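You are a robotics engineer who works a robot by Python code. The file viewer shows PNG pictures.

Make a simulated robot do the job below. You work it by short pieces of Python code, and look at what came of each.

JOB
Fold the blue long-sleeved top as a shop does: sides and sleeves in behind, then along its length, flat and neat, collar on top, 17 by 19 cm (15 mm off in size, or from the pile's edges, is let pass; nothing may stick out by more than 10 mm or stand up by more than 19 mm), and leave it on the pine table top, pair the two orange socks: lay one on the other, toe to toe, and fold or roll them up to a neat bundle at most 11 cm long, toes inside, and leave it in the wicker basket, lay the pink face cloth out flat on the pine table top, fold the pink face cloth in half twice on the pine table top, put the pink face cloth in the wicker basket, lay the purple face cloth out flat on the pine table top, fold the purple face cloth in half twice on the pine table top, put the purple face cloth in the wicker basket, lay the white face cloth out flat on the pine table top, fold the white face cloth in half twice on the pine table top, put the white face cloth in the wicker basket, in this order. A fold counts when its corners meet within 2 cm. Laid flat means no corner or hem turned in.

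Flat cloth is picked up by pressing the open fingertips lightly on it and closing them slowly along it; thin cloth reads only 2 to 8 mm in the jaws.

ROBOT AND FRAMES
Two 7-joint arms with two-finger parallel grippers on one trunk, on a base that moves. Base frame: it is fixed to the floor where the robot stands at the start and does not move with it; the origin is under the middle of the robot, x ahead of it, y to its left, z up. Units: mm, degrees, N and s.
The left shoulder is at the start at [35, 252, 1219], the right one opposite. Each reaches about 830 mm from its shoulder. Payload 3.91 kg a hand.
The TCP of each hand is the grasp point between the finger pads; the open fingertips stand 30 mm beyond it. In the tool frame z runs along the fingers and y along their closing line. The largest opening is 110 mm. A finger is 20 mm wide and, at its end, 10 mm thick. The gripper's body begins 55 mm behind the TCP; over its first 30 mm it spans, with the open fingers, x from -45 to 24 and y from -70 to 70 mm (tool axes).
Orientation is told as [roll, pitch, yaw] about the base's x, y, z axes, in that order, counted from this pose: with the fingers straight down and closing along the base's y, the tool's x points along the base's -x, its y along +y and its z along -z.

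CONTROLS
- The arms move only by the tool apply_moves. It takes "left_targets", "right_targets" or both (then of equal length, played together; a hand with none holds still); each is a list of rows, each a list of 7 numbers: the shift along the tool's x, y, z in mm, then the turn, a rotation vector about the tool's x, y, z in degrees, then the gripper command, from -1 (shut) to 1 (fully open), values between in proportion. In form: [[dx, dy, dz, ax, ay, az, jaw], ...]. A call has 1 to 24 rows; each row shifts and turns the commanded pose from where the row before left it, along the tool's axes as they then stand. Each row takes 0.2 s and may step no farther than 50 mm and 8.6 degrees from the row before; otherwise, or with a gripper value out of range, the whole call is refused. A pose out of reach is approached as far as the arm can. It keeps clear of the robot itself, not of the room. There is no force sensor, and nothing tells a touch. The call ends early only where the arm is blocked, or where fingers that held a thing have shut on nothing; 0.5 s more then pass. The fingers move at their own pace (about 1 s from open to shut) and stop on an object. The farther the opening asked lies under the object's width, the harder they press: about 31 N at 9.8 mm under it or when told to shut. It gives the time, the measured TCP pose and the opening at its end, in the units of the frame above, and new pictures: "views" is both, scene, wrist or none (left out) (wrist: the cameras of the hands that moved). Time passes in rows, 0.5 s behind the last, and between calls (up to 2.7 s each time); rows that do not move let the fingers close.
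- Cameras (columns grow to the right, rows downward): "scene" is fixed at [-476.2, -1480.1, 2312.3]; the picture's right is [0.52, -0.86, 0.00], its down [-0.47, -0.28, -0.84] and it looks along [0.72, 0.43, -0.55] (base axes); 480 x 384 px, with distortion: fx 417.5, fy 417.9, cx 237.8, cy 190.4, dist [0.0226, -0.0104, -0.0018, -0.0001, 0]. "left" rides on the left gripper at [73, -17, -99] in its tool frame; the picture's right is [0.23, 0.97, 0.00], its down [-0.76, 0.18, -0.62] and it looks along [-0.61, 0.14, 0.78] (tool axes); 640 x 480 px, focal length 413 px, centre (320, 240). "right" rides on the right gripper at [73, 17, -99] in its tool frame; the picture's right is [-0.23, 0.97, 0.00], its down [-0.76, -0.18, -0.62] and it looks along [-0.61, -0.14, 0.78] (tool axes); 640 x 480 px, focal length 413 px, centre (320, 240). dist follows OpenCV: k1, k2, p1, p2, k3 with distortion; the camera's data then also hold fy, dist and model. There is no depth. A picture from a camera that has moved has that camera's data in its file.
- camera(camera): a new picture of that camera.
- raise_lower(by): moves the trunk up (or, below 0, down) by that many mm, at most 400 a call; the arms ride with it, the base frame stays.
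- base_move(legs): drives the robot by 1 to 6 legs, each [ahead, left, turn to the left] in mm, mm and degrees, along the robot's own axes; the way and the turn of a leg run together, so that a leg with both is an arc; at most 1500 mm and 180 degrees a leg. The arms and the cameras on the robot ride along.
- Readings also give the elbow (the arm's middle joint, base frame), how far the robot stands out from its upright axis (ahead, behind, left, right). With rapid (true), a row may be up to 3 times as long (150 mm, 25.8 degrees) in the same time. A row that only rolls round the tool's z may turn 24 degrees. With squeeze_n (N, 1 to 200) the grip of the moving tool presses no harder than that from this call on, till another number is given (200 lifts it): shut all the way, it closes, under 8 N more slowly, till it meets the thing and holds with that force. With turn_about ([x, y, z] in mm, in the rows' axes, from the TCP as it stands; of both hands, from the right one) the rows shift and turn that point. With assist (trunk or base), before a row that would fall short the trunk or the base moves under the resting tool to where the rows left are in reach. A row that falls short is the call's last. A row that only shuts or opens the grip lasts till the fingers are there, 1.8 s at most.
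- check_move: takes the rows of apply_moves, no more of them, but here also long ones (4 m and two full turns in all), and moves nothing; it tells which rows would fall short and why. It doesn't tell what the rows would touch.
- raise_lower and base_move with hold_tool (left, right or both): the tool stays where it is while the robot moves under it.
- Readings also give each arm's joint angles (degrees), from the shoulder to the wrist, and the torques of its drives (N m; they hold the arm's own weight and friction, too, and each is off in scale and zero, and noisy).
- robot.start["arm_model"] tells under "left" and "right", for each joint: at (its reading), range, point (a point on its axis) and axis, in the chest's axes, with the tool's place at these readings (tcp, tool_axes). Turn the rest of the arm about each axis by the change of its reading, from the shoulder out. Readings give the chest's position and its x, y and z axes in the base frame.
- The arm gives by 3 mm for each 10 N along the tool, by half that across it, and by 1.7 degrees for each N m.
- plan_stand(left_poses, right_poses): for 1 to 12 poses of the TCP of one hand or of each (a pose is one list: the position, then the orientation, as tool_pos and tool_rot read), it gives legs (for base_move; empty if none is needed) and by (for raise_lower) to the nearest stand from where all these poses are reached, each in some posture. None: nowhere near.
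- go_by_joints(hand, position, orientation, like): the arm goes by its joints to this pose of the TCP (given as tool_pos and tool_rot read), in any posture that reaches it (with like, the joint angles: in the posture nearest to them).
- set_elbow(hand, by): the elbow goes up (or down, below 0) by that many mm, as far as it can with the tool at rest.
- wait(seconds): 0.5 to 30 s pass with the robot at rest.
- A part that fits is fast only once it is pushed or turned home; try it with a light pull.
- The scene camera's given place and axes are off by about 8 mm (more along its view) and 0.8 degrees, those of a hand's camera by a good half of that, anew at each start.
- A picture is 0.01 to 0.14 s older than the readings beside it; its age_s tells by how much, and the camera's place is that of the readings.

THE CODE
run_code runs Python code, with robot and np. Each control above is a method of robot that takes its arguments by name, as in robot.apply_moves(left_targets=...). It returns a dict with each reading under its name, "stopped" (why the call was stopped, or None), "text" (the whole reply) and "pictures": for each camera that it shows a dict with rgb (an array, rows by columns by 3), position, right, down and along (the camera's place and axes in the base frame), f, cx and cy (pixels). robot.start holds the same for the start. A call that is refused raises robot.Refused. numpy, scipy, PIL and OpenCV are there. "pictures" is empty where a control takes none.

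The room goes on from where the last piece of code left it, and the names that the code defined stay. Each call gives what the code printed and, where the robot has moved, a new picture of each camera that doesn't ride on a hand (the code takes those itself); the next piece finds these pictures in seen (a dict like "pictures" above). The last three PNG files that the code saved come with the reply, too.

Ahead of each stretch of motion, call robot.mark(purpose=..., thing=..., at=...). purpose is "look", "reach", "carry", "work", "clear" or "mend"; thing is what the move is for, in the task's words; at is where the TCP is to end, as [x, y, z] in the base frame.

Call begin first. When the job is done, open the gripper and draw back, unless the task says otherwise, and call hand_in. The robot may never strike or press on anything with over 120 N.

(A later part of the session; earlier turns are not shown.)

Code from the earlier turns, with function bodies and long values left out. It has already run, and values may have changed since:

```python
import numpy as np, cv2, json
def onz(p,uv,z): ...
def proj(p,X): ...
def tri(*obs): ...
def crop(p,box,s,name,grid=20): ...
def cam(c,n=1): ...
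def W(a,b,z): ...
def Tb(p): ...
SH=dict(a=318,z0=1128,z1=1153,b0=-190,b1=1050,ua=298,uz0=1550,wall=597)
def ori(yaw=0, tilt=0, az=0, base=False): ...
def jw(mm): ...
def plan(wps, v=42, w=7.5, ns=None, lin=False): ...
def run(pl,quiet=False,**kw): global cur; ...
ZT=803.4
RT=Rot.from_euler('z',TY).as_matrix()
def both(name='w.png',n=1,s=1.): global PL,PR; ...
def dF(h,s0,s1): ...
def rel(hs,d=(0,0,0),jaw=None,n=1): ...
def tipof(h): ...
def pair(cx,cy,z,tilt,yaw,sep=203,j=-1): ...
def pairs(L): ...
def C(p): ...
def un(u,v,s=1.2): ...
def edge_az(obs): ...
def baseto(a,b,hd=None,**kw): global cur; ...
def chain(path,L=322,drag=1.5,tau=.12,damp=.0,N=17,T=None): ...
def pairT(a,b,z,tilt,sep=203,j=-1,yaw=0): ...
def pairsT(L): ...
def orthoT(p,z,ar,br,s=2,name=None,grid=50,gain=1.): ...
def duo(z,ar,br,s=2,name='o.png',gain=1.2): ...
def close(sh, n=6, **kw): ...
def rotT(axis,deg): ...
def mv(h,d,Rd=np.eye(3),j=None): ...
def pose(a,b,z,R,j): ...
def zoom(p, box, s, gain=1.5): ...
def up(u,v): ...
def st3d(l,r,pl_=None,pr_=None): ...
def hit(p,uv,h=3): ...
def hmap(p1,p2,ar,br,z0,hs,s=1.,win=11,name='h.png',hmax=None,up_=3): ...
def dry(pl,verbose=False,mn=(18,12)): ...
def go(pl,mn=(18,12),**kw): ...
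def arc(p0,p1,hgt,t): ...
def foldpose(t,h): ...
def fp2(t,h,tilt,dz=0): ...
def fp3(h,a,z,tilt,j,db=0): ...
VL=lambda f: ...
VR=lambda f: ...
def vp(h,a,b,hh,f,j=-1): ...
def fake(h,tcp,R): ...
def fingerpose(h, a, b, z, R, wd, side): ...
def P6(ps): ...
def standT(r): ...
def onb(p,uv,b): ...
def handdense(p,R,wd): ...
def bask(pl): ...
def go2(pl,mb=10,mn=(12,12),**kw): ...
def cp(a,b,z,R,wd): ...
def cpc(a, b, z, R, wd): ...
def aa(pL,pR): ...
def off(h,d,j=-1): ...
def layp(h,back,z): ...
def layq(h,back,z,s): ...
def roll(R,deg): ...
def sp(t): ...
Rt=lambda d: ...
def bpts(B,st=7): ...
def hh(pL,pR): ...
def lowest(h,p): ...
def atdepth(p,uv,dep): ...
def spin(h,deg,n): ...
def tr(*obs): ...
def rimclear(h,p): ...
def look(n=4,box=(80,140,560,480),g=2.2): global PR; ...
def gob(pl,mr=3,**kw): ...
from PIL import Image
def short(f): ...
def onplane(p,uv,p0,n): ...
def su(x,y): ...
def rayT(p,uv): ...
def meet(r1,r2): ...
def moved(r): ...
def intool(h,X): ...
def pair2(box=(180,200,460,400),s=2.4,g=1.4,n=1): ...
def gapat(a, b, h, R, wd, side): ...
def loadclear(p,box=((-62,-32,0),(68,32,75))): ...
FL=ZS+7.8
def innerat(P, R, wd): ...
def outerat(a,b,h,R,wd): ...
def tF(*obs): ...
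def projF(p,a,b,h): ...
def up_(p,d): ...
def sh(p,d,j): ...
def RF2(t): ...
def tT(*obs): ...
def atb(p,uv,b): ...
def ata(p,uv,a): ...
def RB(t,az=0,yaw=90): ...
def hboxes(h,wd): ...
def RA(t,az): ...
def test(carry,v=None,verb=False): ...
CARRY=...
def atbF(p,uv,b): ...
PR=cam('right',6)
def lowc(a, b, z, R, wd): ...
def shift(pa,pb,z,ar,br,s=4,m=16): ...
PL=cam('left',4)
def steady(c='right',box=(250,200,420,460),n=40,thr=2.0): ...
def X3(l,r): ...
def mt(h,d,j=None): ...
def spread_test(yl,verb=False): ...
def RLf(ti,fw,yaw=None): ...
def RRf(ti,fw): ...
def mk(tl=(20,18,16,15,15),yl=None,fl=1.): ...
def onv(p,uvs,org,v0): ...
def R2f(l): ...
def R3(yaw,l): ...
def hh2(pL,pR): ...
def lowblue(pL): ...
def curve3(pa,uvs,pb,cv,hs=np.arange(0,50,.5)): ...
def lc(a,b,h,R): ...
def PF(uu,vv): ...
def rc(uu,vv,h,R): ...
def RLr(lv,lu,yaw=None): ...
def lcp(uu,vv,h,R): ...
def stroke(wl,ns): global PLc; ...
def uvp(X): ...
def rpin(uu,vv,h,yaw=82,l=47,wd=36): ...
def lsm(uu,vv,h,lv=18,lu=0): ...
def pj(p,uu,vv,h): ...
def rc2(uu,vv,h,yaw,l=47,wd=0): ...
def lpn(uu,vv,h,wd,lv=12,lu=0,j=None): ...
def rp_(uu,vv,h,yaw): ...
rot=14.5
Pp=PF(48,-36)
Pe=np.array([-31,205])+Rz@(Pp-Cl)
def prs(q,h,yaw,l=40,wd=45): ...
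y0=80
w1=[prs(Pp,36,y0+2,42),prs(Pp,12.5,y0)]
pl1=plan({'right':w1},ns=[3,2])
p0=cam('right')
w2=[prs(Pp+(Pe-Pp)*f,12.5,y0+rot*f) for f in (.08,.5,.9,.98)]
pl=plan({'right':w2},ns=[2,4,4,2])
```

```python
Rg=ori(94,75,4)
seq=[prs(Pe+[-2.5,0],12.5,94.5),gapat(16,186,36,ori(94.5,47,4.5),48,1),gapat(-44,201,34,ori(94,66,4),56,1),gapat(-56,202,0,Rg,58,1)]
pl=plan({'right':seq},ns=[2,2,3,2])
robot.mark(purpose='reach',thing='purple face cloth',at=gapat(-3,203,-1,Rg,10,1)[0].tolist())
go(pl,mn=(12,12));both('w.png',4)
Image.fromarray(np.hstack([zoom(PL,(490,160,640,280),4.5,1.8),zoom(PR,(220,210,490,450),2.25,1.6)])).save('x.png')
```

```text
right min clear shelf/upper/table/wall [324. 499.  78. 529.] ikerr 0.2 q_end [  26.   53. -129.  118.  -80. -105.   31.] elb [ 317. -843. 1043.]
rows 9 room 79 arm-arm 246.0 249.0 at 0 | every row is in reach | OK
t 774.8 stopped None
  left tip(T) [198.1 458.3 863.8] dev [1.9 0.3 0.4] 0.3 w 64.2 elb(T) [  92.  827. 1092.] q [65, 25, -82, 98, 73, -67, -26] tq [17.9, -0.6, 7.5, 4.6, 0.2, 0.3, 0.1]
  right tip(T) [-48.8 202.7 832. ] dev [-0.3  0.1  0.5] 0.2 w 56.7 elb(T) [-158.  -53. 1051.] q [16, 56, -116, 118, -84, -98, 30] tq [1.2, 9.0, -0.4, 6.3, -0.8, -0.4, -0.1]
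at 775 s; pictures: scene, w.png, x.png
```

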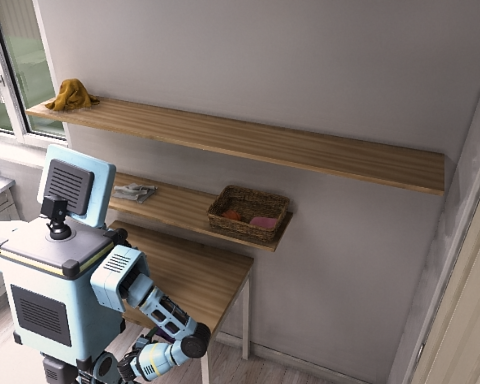

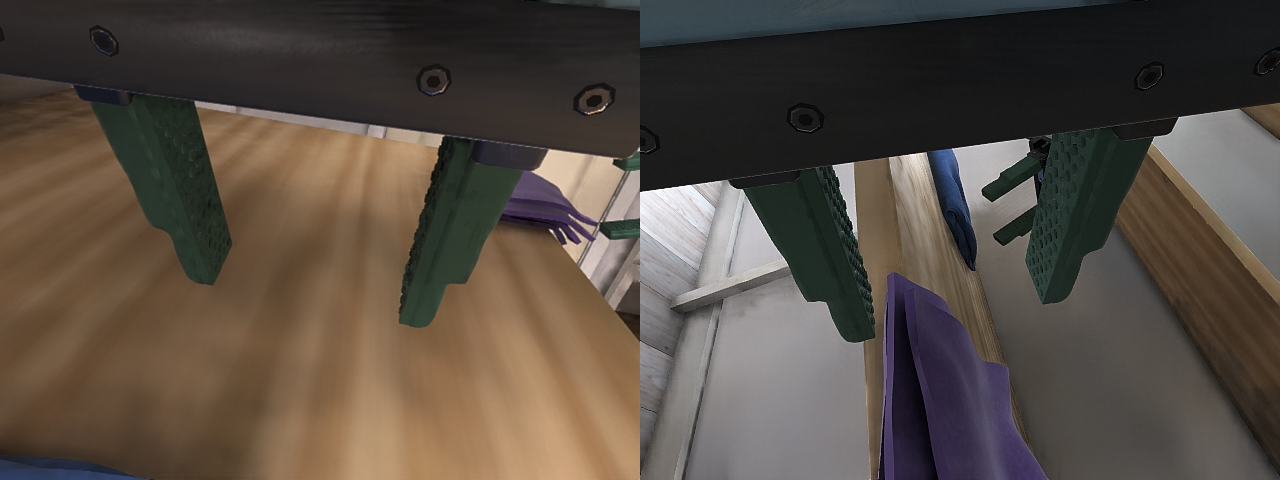

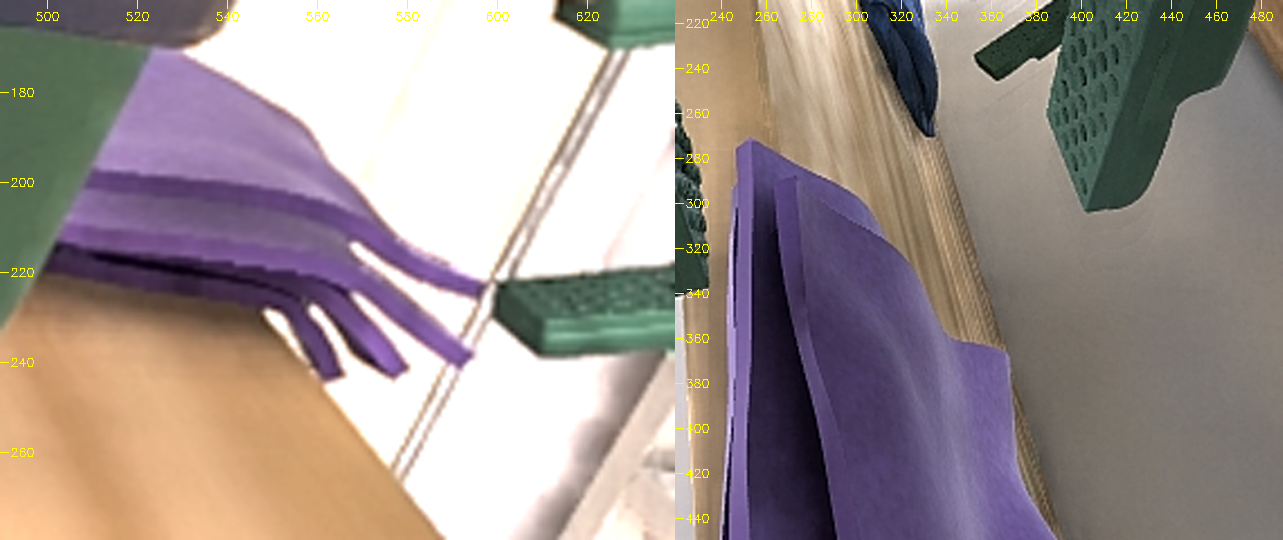

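```python
Image.fromarray(zoom(PR,(190,150,350,400),4,1.6)).save('x.png')
print('top edge',hit(PR,[(248,160),(255,215),(260,265)],0),'low edge',hit(PR,[(215,170),(222,260),(230,420)],-25))
print(tT((PL,(594,238)),(PR,(252,272))),tT((PL,(598,223)),(PR,(273,288))))
```

```text
top edge [[ -2.8 357.1]
 [ -4.5 300.2]
 [ -8.2 258.7]] low edge [[ -1.6 361. ]
 [  1.6 280.1]
 [  0.3 188.6]]
(array([-34.6, 231.2,   5.5]), [2.2, 2.2]) (array([-40.2, 216.1,  14.8]), [1.5, 1.5])
at 775 s; pictures: x.png
```

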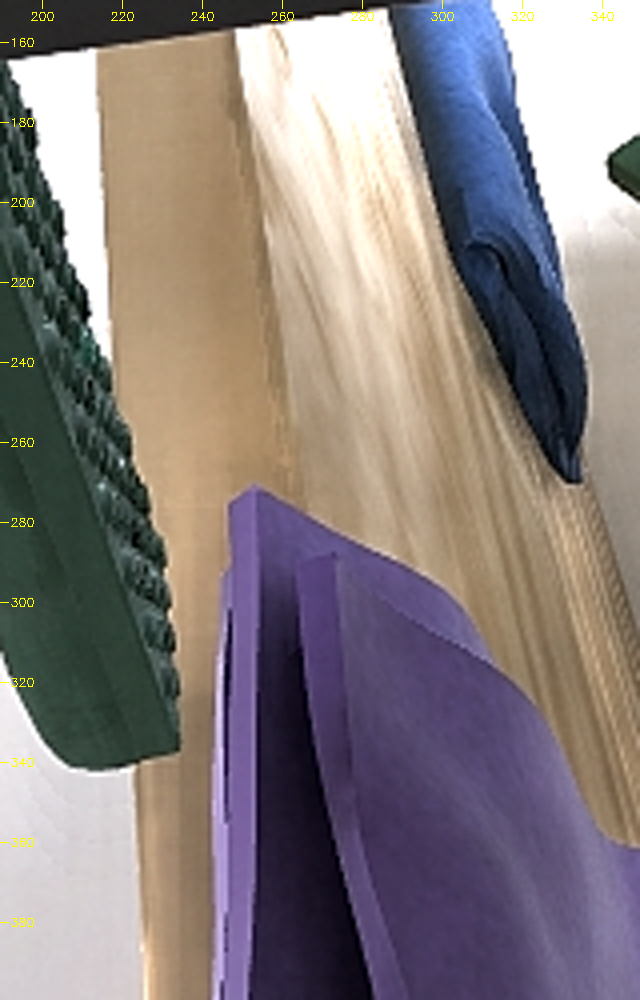

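```python
seq=[gapat(-47,203,-24,Rg,64,1),gapat(-20,203,-29,Rg,66,1),gapat(-6.5,203,-27,Rg,66,1),gapat(-6.5,203,-12,Rg,52,1),gapat(-6,203,-2,Rg,38,1)]
pl=plan({'right':seq},ns=[2,2,1,2,2])
go(pl,mn=(12,12));both('w.png',3)
Image.fromarray(np.hstack([zoom(PL,(490,160,640,280),4.5,1.8),zoom(PR,(220,210,490,450),2.25,1.6)])).save('x.png')
```

```text
right min clear shelf/upper/table/wall [396. 510.  83. 589.] ikerr 0.3 q_end [  21.   56. -114.  118.  -78.  -93.   31.] elb [ 305. -856. 1053.]
rows 9 room 83 arm-arm 307.0 278.0 at 5 | every row is in reach | OK
t 776.9 stopped None
  left tip(T) [197.9 458.4 863.4] dev [ 1.8  0.4 -0. ] 0.2 w 64.2 elb(T) [  92.  827. 1092.] q [65, 25, -82, 98, 73, -67, -26] tq [18.0, -1.2, 7.3, 4.9, 0.2, 0.3, 0.1]
  right tip(T) [ -0.9 202.7 819.6] dev [ 0.1 -0.6 -0.2] 0.2 w 38.4 elb(T) [-138.  -53. 1053.] q [21, 56, -113, 117, -78, -93, 32] tq [2.3, 8.5, 0.2, 6.1, -0.9, -0.6, -0.0]
at 777 s; pictures: scene, w.png, x.png
```

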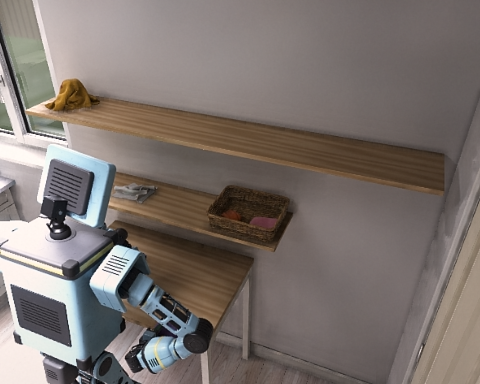

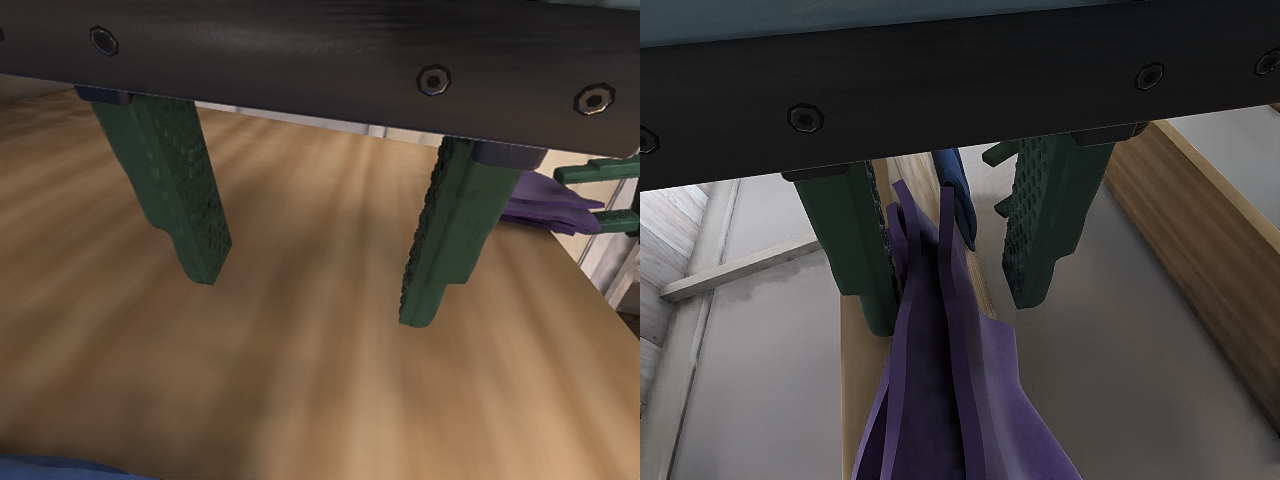

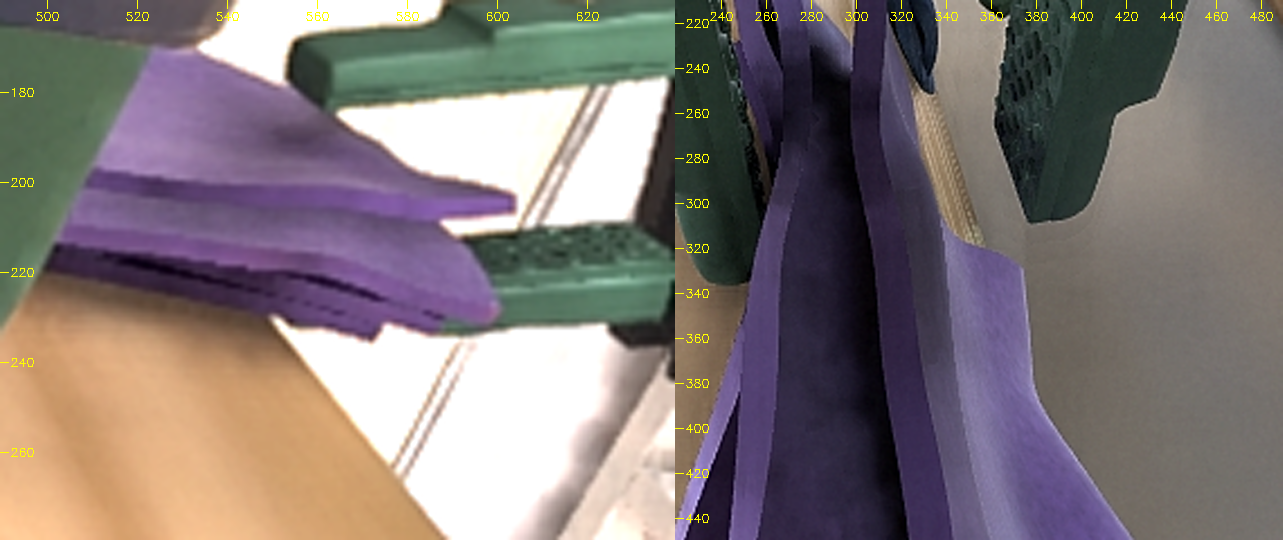

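```python
p=gapat(-5.5,203,-0.5,Rg,10,1)
pl=plan({'right':[p,(p[0],p[1],-1),(p[0],p[1],-1)]},ns=[5,1,1],lin=True)
go(pl,mn=(12,12));both('w.png',3)
Image.fromarray(np.hstack([zoom(PL,(490,160,640,280),4.5,1.8),zoom(PR,(200,150,470,390),2.25,1.6)])).save('x.png')
```

```text
right min clear shelf/upper/table/wall [398. 510.  88. 596.] ikerr 0.0 q_end [  20.   55. -113.  115.  -78.  -93.   33.] elb [ 303. -851. 1047.]
rows 7 room 88 arm-arm 282.0 283.0 at 0 | every row is in reach | OK
t 778.9 stopped None
  left tip(T) [198.  458.4 863.3] dev [ 1.9  0.4 -0.1] 0.2 w 64.2 elb(T) [  92.  827. 1092.] q [65, 25, -82, 98, 73, -67, -26] tq [17.9, -1.0, 7.3, 4.8, 0.2, 0.3, 0.1]
  right tip(T) [ -3.8 202.6 808.6] dev [ 0.4 -0.5  0.8] 0.3 w 9.3 elb(T) [-140.  -49. 1047.] q [20, 55, -113, 115, -78, -93, 33] tq [1.5, 8.2, -0.4, 5.0, -0.4, -0.3, -0.1]
at 779 s; pictures: scene, w.png, x.png
```

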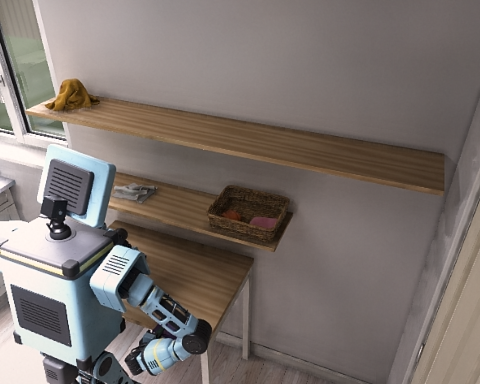

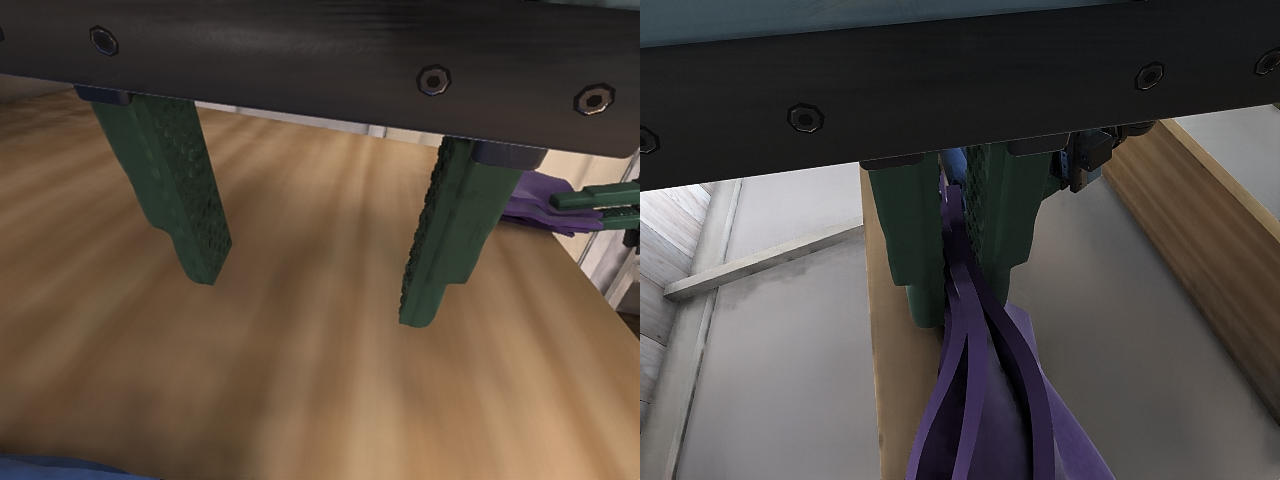

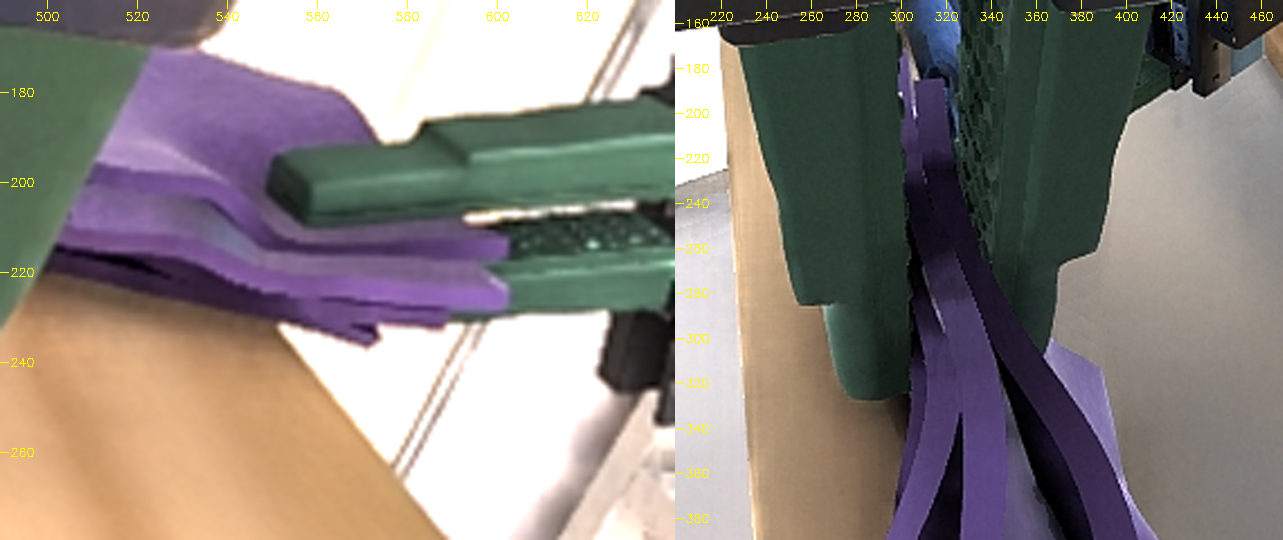

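```python
for p,R,j in CARRY:
    Rt_=RT.T@R;print(Tb(p+30*R[:,2]).round(),'lean',round(np.degrees(np.arccos(-Rt_[2,2]))),'az',round(np.degrees(np.arctan2(Rt_[1,2],Rt_[0,2]))))
print(SH)
C2=[pose(12,203,ZT+42,ori(94,75,4),-1)]+CARRY[1:]
pl=plan({'right':C2},v=[20,32,38,38,38,42,42,42,38,30]);dry(pl,mn=(12,12))
```

```text
[ 10. 200. 849.] lean 62 az 4
[ 60. 190. 907.] lean 74 az 3
[165. 180. 915.] lean 70 az 0
[230. 175. 927.] lean 54 az 0
[246. 165. 967.] lean 36 az 0
[ 238.  140. 1110.] lean 27 az 0
[ 240.   68. 1272.] lean 32 az -3
[ 282.  -28. 1344.] lean 45 az -3
[ 345.  -68. 1349.] lean 53 az 0
[ 415.  -76. 1336.] lean 53 az 0
{'a': 315, 'z0': 1132, 'z1': 1153, 'b0': -190, 'b1': 1050, 'ua': 315, 'uz0': 1550, 'wall': 603}
right min clear shelf/upper/table/wall [ 57.  59.  68. 182.] ikerr 0.3 q_end [107.  66. -64.  75.  77. -72. -83.] elb [ 428. -869. 1298.]
rows 27 room 57 arm-arm 290.0 235.0 at 8 | every row is in reach | OK
at 779 s; pictures: scene
```

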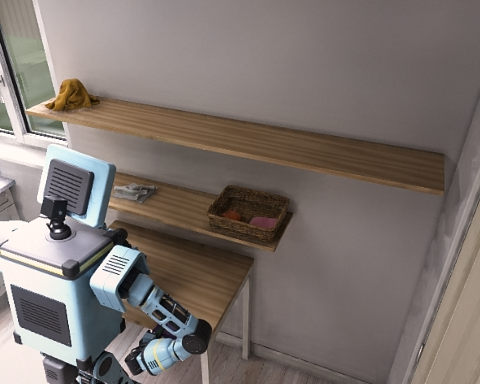

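```python
C2=[pose(10,203,ZT+48,ori(94,75,4),-1),pose(58,192,ZT+122,ori(93,74,3),-1),pose(160,180,ZT+152,ori(90,68,0),-1),pose(226,172,ZT+168,ori(90,50,0),-1)]
C3=[pose(243,160,ZT+215,ori(90,33,0),-1)]+CARRY[5:]
ok=dry(plan({'right':C2+C3},v=34),mn=(12,12))
if ok:
    robot.mark(purpose='carry',thing='purple face cloth',at=CARRY[-1][0].tolist())
    go(plan({'right':C2},v=[20,30,36,32]),mn=(12,12));steady();both('w.png',2)
```

```text
right min clear shelf/upper/table/wall [ 57.  59.  83. 182.] ikerr 1.6 q_end [105.  65. -62.  75.  76. -73. -83.] elb [ 430. -868. 1295.]
rows 28 room 57 arm-arm 290.0 238.0 at 8 | every row is in reach | OK
right min clear shelf/upper/table/wall [121. 451.  82. 371.] ikerr 1.2 q_end [ 64.  72. -88. 140.   9. -68.  -4.] elb [ 382. -892. 1188.]
rows 11 room 82 arm-arm 290.0 238.0 at 9 | every row is in reach | OK
t 781.7 stopped None
  left tip(T) [197.8 458.2 863.6] dev [1.7 0.2 0.2] 0.3 w 64.2 elb(T) [  92.  827. 1092.] q [65, 25, -82, 98, 73, -67, -26] tq [17.5, -0.8, 7.4, 4.8, 0.2, 0.3, 0.1]
  right tip(T) [225.7 171.3 972.7] dev [-0.5 -0.7  1.1] 0.5 w 9.0 elb(T) [ -68. -101. 1188.] q [64, 73, -88, 140, 8, -68, -4] tq [9.9, 6.3, 6.2, 3.7, -0.7, 0.0, 0.0]
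pics 12 d 0.0
at 783 s; pictures: scene, w.png
```

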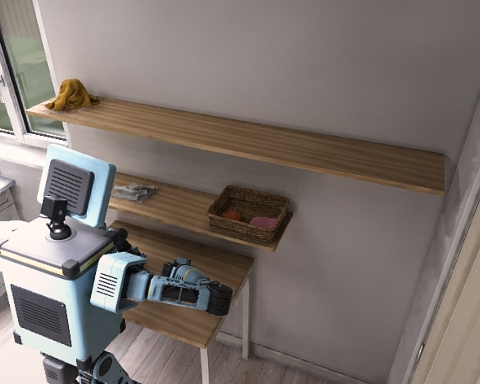

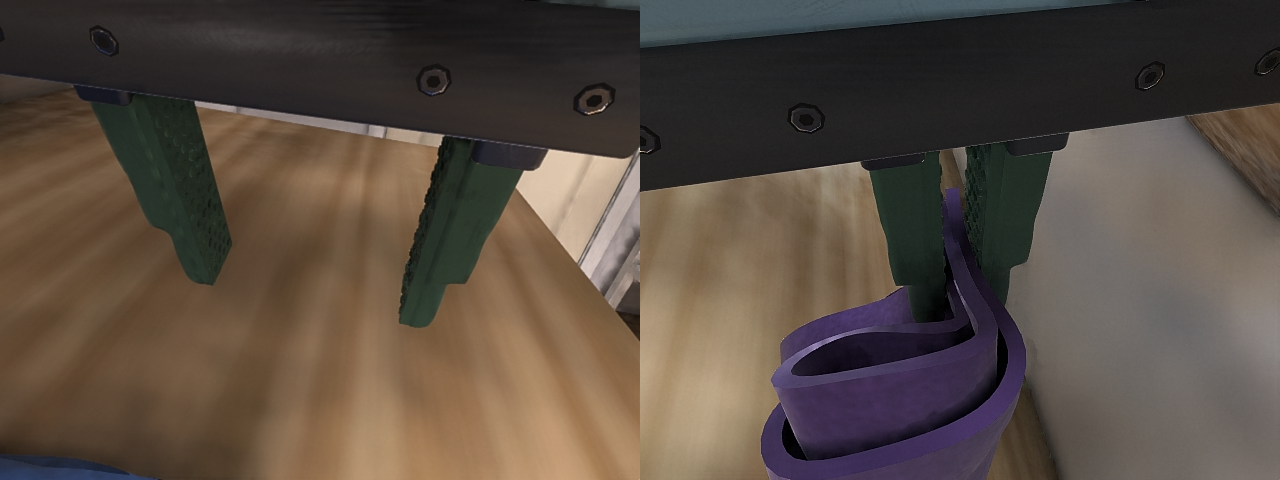

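```python
wl=[pose(205,430,ZT+215,ori(-90,28,-90),jw(64))]
pl=plan({'left':wl})
robot.mark(purpose='look',thing='purple face cloth',at=wl[-1][0].tolist())
go(pl,mn=(12,12));both('w.png',3)
```

```text
left min clear shelf/upper/table/wall [ 40. 303. 124. 324.] ikerr 0.0 q_end [ 76.  25. -73. 109.  79. -76. -11.] elb [ 433.   50. 1151.]
rows 4 room 40 arm-arm 241.0 204.0 at 4 | every row is in reach | OK
t 784.3 stopped None
  left tip(T) [ 206.1  430.6 1018.9] dev [0.9 0.6 0.5] 0.4 w 64.2 elb(T) [ 122.  825. 1152.] q [76, 25, -73, 109, 78, -75, -10] tq [18.9, -0.8, 8.1, 3.0, 0.2, 0.4, 0.0]
  right tip(T) [225.7 171.4 971.4] dev [-0.3 -0.6  0. ] 0.0 w 9.0 elb(T) [ -67. -100. 1188.] q [64, 73, -88, 140, 9, -68, -4] tq [10.9, 6.4, 6.7, 4.6, -0.7, 0.0, -0.1]
at 785 s; pictures: scene, w.png
```

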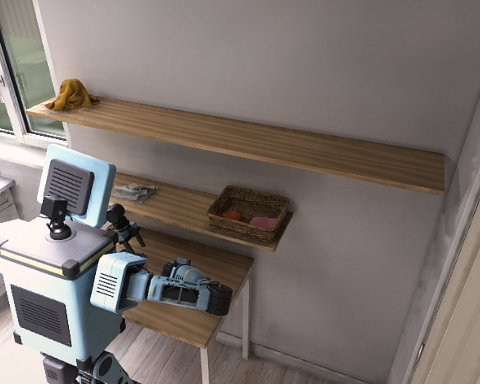

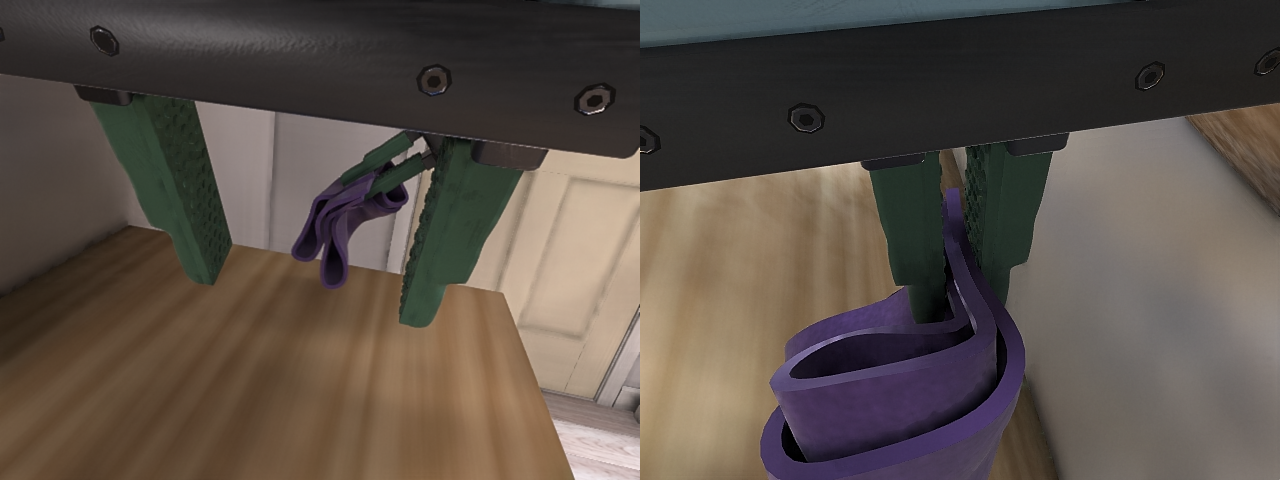

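```python
both('w.png',8);Image.fromarray(zoom(PL,(270,120,450,310),5,2.2)).save('x.png')
def onb(p,uvs,b):
    q=C(p);out=[]
    for uv in uvs:
        A=Tb(onz(q,[up(*uv)],ZT))[0];B=Tb(onz(q,[up(*uv)],ZT+100))[0];t=(b-A[1])/(B[1]-A[1]);X=A+t*(B-A);out.append((X-[0,0,ZT]).round().tolist())
    return out
print(onb(PL,[(333,288),(300,261),(345,183)],195))
print(tT((PL,(407,200)),(PR,(123,445))),tT((PL,(402,195)),(PR,(133,382))))
```

```text
[[222.0, 195.0, 78.0], [259.0, 195.0, 101.0], [224.0, 195.0, 188.0]]
(array([163.6, 123.5, 160.3]), [1.0, 1.0]) (array([166.5, 133.5, 165.8]), [3.2, 3.2])
at 785 s; pictures: w.png, x.png
```

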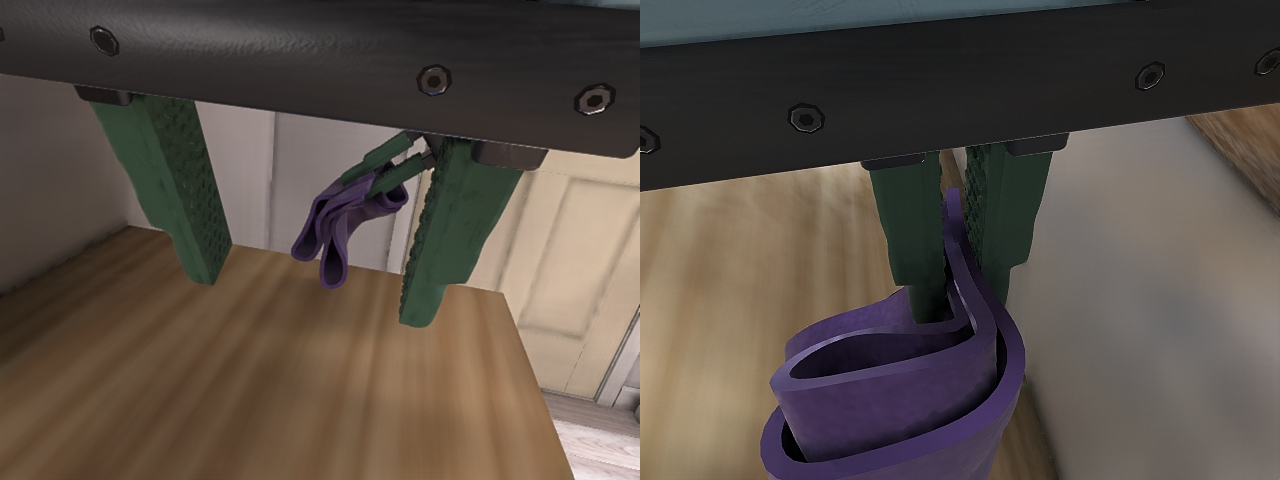

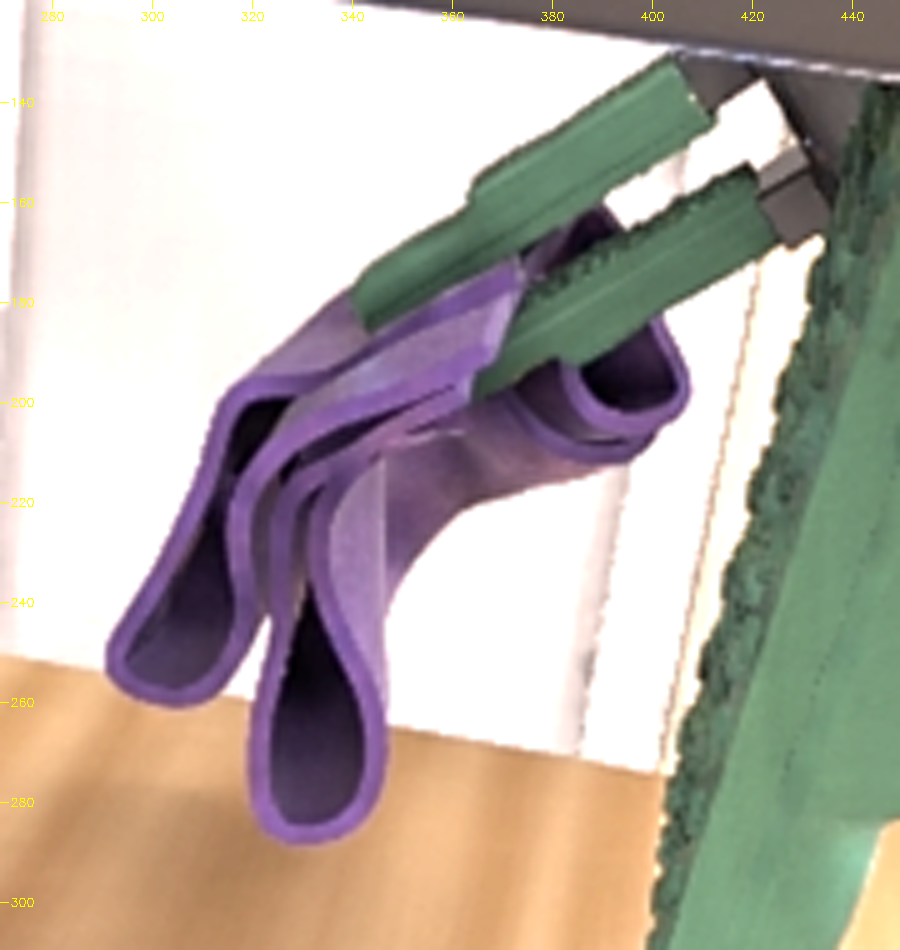

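```python
PS=cam('scene',8);crop({'rgb':np.clip(PS['rgb']*1.8,0,255).astype(np.uint8)},(140,250,240,325),11,'y.png',10)
for b in (100,120,140): print(b,onb(PL,[(395,211),(375,216),(361,222),(347,240)],b))
def ps(a,b,h): return proj(C(PS),W(a,b,ZT+h)[None]).round()
print(ps(222,195,78),ps(164,124,160),ps(220,110,60),ps(226,171,168))
print(Tb(np.array(PL['position']))-[0,0,ZT],Tb(np.array(PR['position']))-[0,0,ZT])
```

```text
100 [[173.0, 100.0, 138.0], [194.0, 100.0, 128.0], [209.0, 100.0, 118.0], [223.0, 100.0, 92.0]]
120 [[173.0, 120.0, 144.0], [194.0, 120.0, 135.0], [208.0, 120.0, 125.0], [221.0, 120.0, 100.0]]
140 [[174.0, 140.0, 151.0], [193.0, 140.0, 142.0], [207.0, 140.0, 133.0], [219.0, 140.0, 109.0]]
[[187. 284.]] [[194. 284.]] [[203. 292.]] [[191. 270.]]
[188.1  555.98 295.  ] [116.6   98.93 239.  ]
at 785 s; pictures: y.png
```

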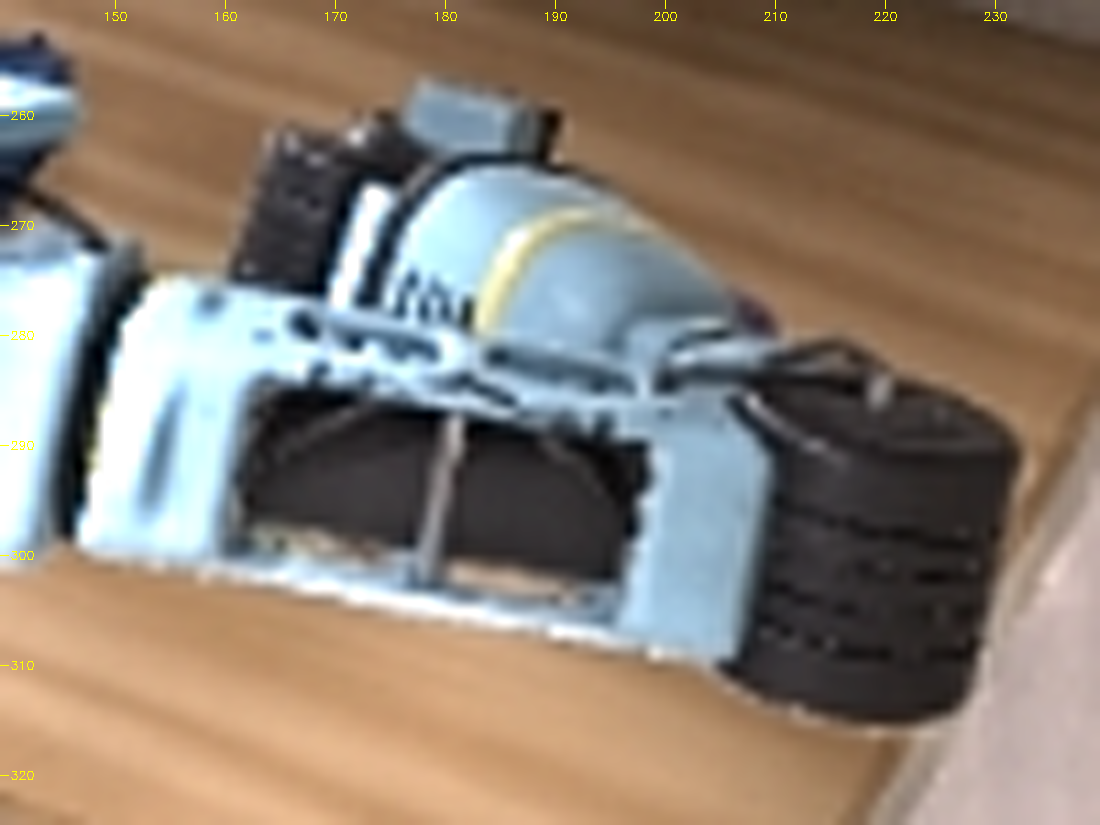

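```python
C3=[pose(243,160,ZT+215,ori(90,33,0),-1),CARRY[5],CARRY[6],pose(282,-20,1348,ori(87,45,-3),-1),pose(345,-50,1353,RA(53,0),-1),pose(430,-54,1340,RA(53,0),-1),pose(492,-54,FL+135,RA(51,0),-1)]
Lp=[pose(205,425,ZT+250,ori(-88,28,-88),jw(64)),pose(208,410,1130,ori(-84,29,-84),jw(64)),pose(214,390,1230,ori(-78,29,-78),jw(64)),pose(222,360,1320,ori(-72,30,-72),jw(64)),pose(228,335,1360,ori(-68,30,-68),jw(64)),pose(232,315,1378,ori(-66,30,-66),jw(64)),pose(235,305,1382,ori(-65,30,-65),jw(64))]
pl=plan({'left':Lp,'right':C3},v=[26,40,42,42,38,34,24])
print('rim',min(rimclear('right',p)[0] for p in pl['right']))
if dry(pl,mn=(12,12)):
    robot.mark(purpose='carry',thing='purple face cloth',at=C3[-1][0].tolist())
    run(pl);steady();both('w.png',3)
```

```text
rim 74
left min clear shelf/upper/table/wall [ 40.  35. 272. 306.] ikerr 0.3 q_end [120.  -6. -59.  66.  93. -95.  14.] elb [ 460. -121. 1397.]
right min clear shelf/upper/table/wall [ 58.  41. 169. 105.] ikerr 0.3 q_end [104.  53. -64.  59.  73. -67. -87.] elb [ 485. -816. 1295.]
rows 20 room 35 arm-arm 204.0 207.0 at 0 | every row is in reach | OK
t 789.0 stopped None
  left tip(T) [ 235.9  306.1 1382.3] dev [0.8 1.1 0.3] 0.3 w 64.2 elb(T) [ 124.  651. 1396.] q [120, -6, -59, 66, 92, -95, 14] tq [17.9, 2.8, 6.2, 0.0, -0.2, 0.5, 0.0]
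  right tip(T) [ 491.6  -54.7 1295.6] dev [-0.3 -0.6  0.4] 0.5 w 9.0 elb(T) [  48.  -40. 1294.] q [104, 53, -63, 59, 73, -68, -87] tq [20.0, 0.1, 6.8, 2.6, -0.1, 0.9, 0.0]
pics 7 d 0.17
at 790 s; pictures: scene, w.png
```

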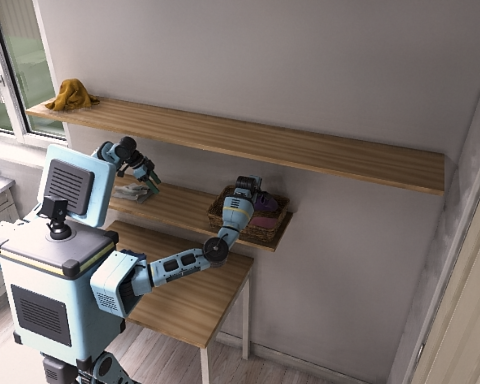

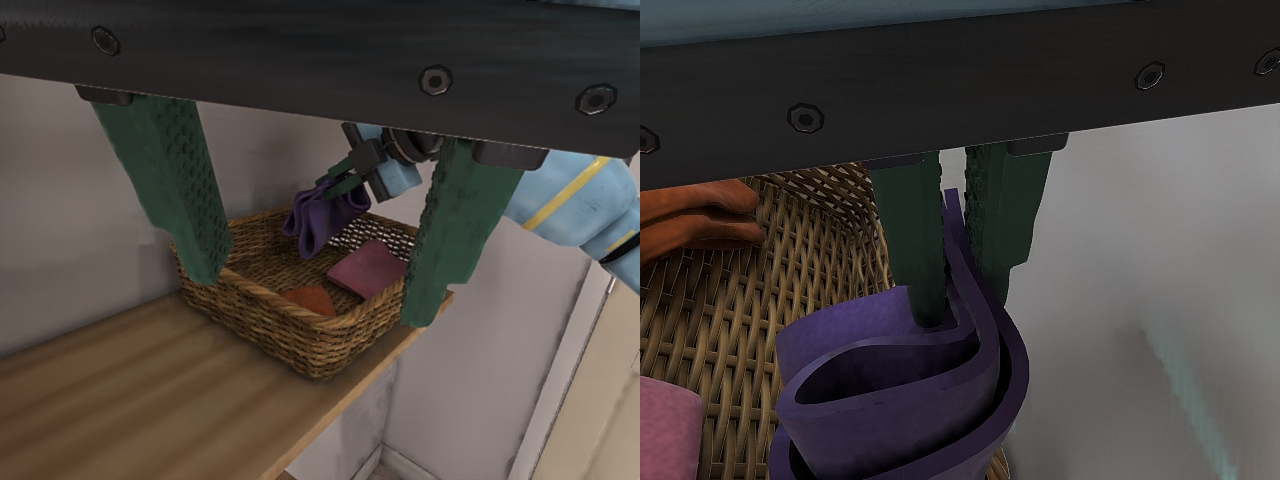

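```python
def bk(name='x.png',n=5):
    global PS
    both('w.png',n);PS=cam('scene',n)
    A=zoom(PL,(250,140,430,320),4,2.3)
    B=cv2.resize(np.clip(PS['rgb'][170:250,215:295]*2.0,0,255).astype(np.uint8),None,fx=9,fy=9,interpolation=cv2.INTER_CUBIC)
    Image.fromarray(np.hstack([A,B])).save(name)
bk()
dF=FL-ZT
def onbF(p,uvs,b): return [[x[0],x[1],round(x[2]-dF)] for x in onb(p,uvs,b)]
print(onbF(PL,[(303,259),(284,233)],-32),'pink',hit(PL,[(327,275),(370,240),(365,299)],dF+18))
```

```text
[[485.0, -32.0, 39], [525.0, -32.0, 67]] pink [[ 453.1  -52.8]
 [ 483.  -233.7]
 [ 376.3  -34.1]]
at 790 s; pictures: w.png, x.png
```

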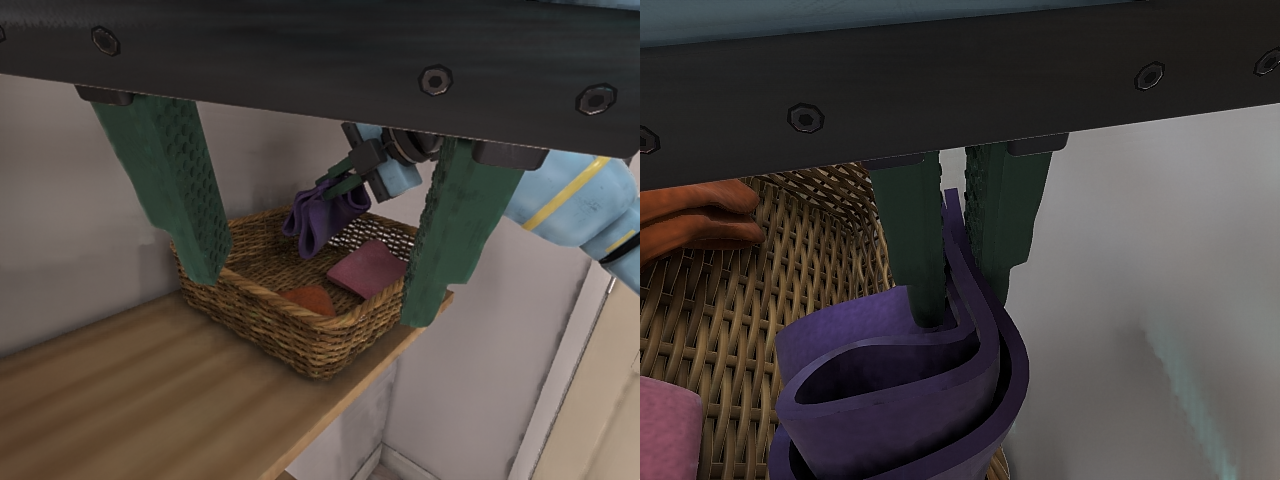

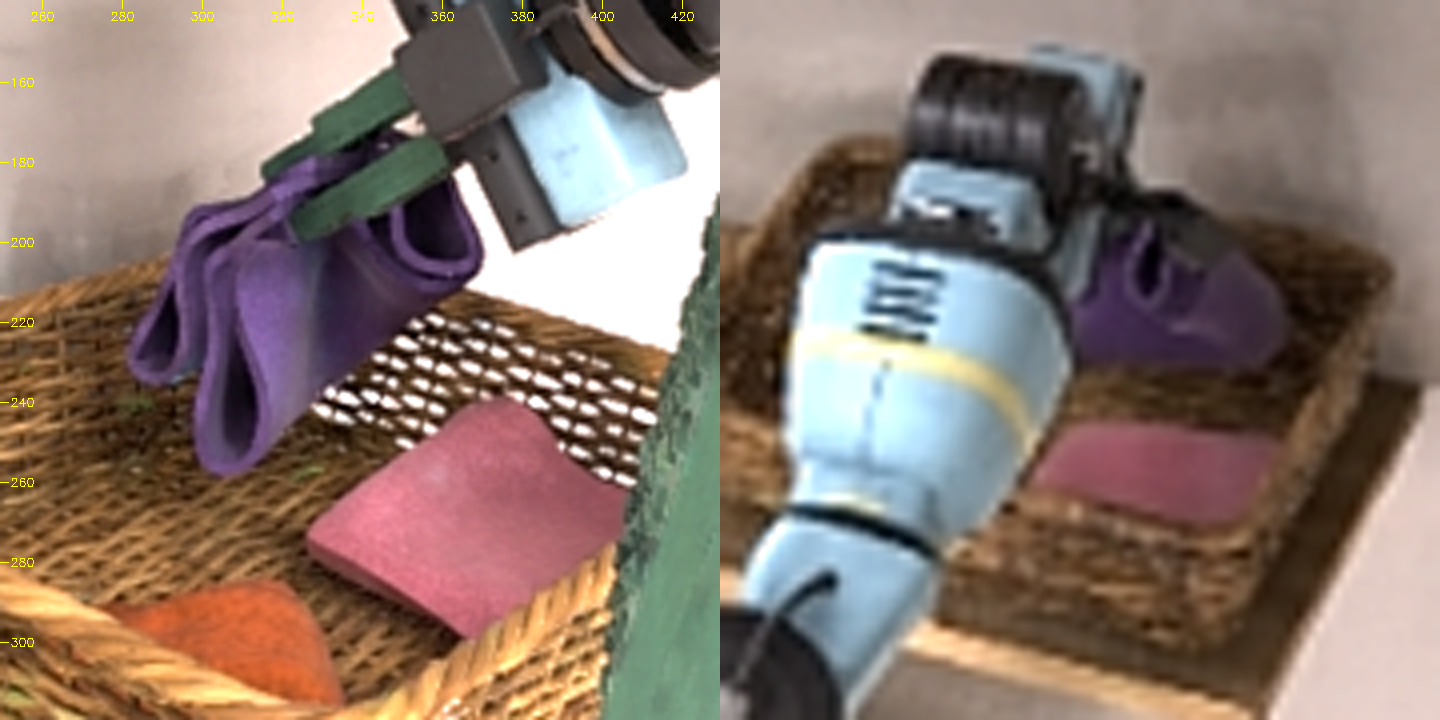

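```python
seq=[pose(517,-54,FL+112,RA(50,0),-1),pose(516,-54,FL+94,RA(49,0),-1),pose(486,-54,FL+86,RA(45,0),-1),pose(458,-54,FL+76,RA(40,0),-1)]
robot.mark(purpose='carry',thing='purple face cloth',at=pose(417,-54,FL+38,RA(28,0),-1)[0].tolist())
gob(plan({'right':seq},ns=[2,2,3,3]));bk()
```

```text
rim 29
right min clear shelf/upper/table/wall [ 77.  64. 415.  80.] ikerr 0.2 q_end [100.  56. -65.  64.  75. -75. -85.] elb [ 475. -830. 1280.]
rows 10 room 75 arm-arm 270.0 261.0 at 2 | every row is in reach | OK
t 792.3 stopped None
  left tip(T) [ 236.2  306.  1382. ] dev [1.1 1.  0. ] 0.4 w 64.2 elb(T) [ 124.  651. 1396.] q [120, -6, -59, 66, 92, -95, 14] tq [18.5, 2.7, 6.2, 0.3, -0.2, 0.4, 0.1]
  right tip(T) [ 457.4  -54.8 1237. ] dev [-0.8 -0.8  0.6] 0.3 w 9.0 elb(T) [  33.  -53. 1281.] q [100, 56, -65, 64, 75, -75, -85] tq [18.4, 0.6, 7.6, 2.4, -0.1, 0.6, 0.0]
at 792 s; pictures: scene, w.png, x.png
```

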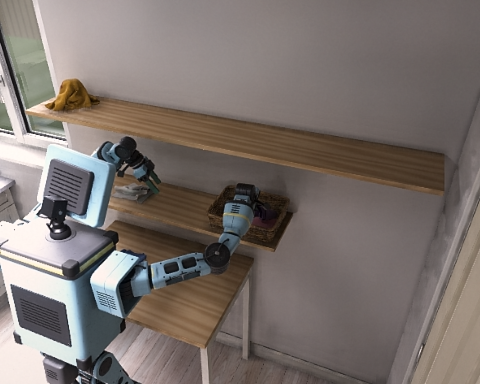

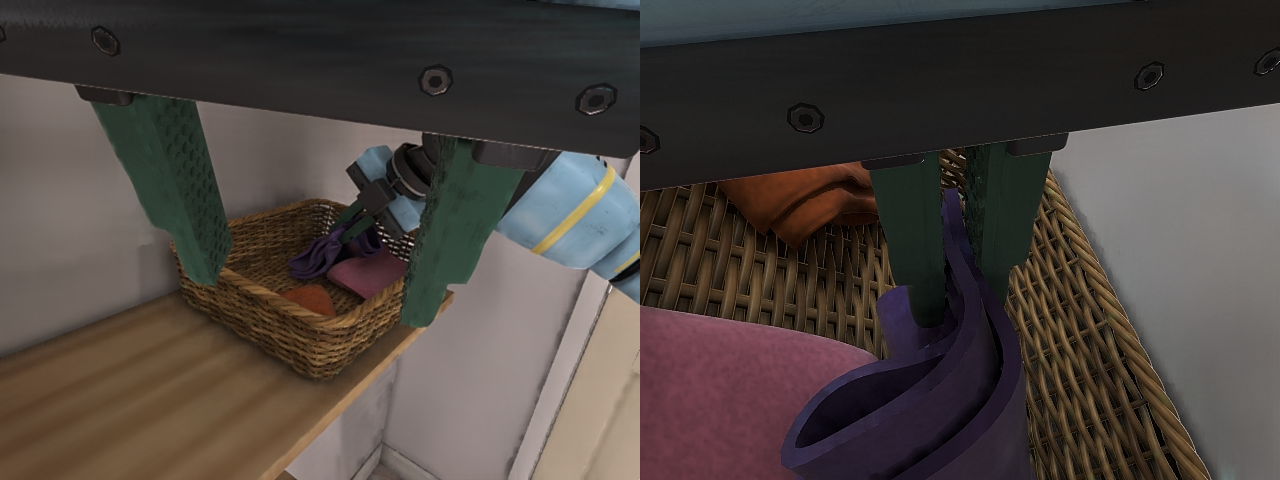

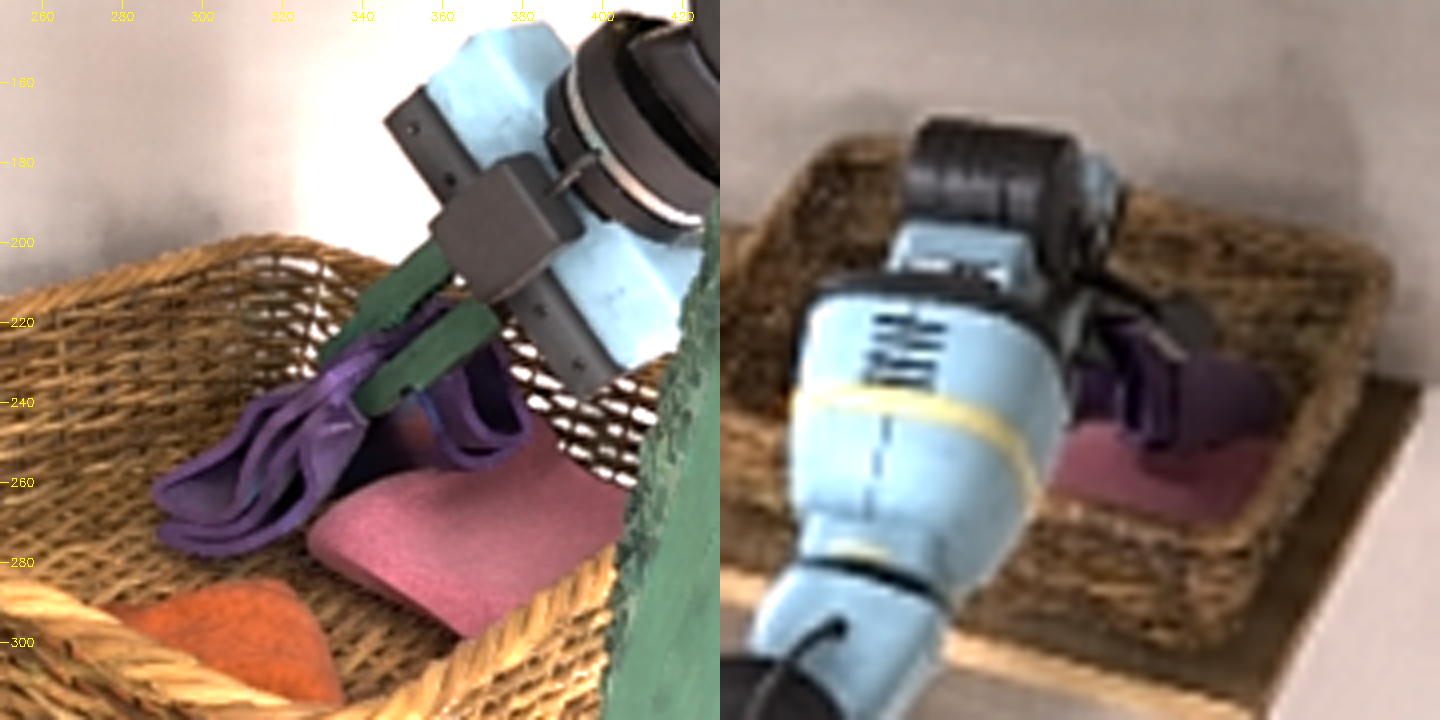

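```python
print('inner S',tF((PL,(380,245)),(PR,(143,455))),tF((PL,(372,252)),(PR,(143,455))))
def tS(l,s):
    X,e=tri((C(PL),up(*l)),(C(PS),s));return (Tb(X)-[0,0,FL]).round(1),e
print('S',tS((370,257),(264,220)))
for h in (15,30,45): print(h,'O',Tb(onz(C(PS),[(277.5,215)],FL+h)).round(),'S',Tb(onz(C(PS),[(264,220)],FL+h)).round())
print('pink far-right (scene)',Tb(onz(C(PS),[(276,218.5),(254,217.5),(250,222)],FL+22)).round())
print('F',onbF(PL,[(289,272),(288,262),(303,279)],-32))
Image.fromarray(zoom(PR,(100,240,460,480),3.4,2.4)).save('y.png')
```

```text
inner S (array([ 401.9, -103. ,   71.1]), [1.0, 1.0]) (array([409. , -98.8,  57.5]), [0.6, 0.6])
S (array([ 416.5, -108. ,   45.4]), [1.1, 1.1])
15 O [[ 518. -140. 1175.]] S [[ 457.  -95. 1175.]]
30 O [[ 498. -146. 1190.]] S [[ 438. -101. 1190.]]
45 O [[ 478. -151. 1205.]] S [[ 419. -108. 1205.]]
pink far-right (scene) [[ 480. -145. 1182.]
 [ 449.  -50. 1182.]
 [ 410.  -45. 1182.]]
F [[509.0, -32.0, 8], [512.0, -32.0, 24], [481.0, -32.0, 7]]
at 792 s; pictures: y.png
```

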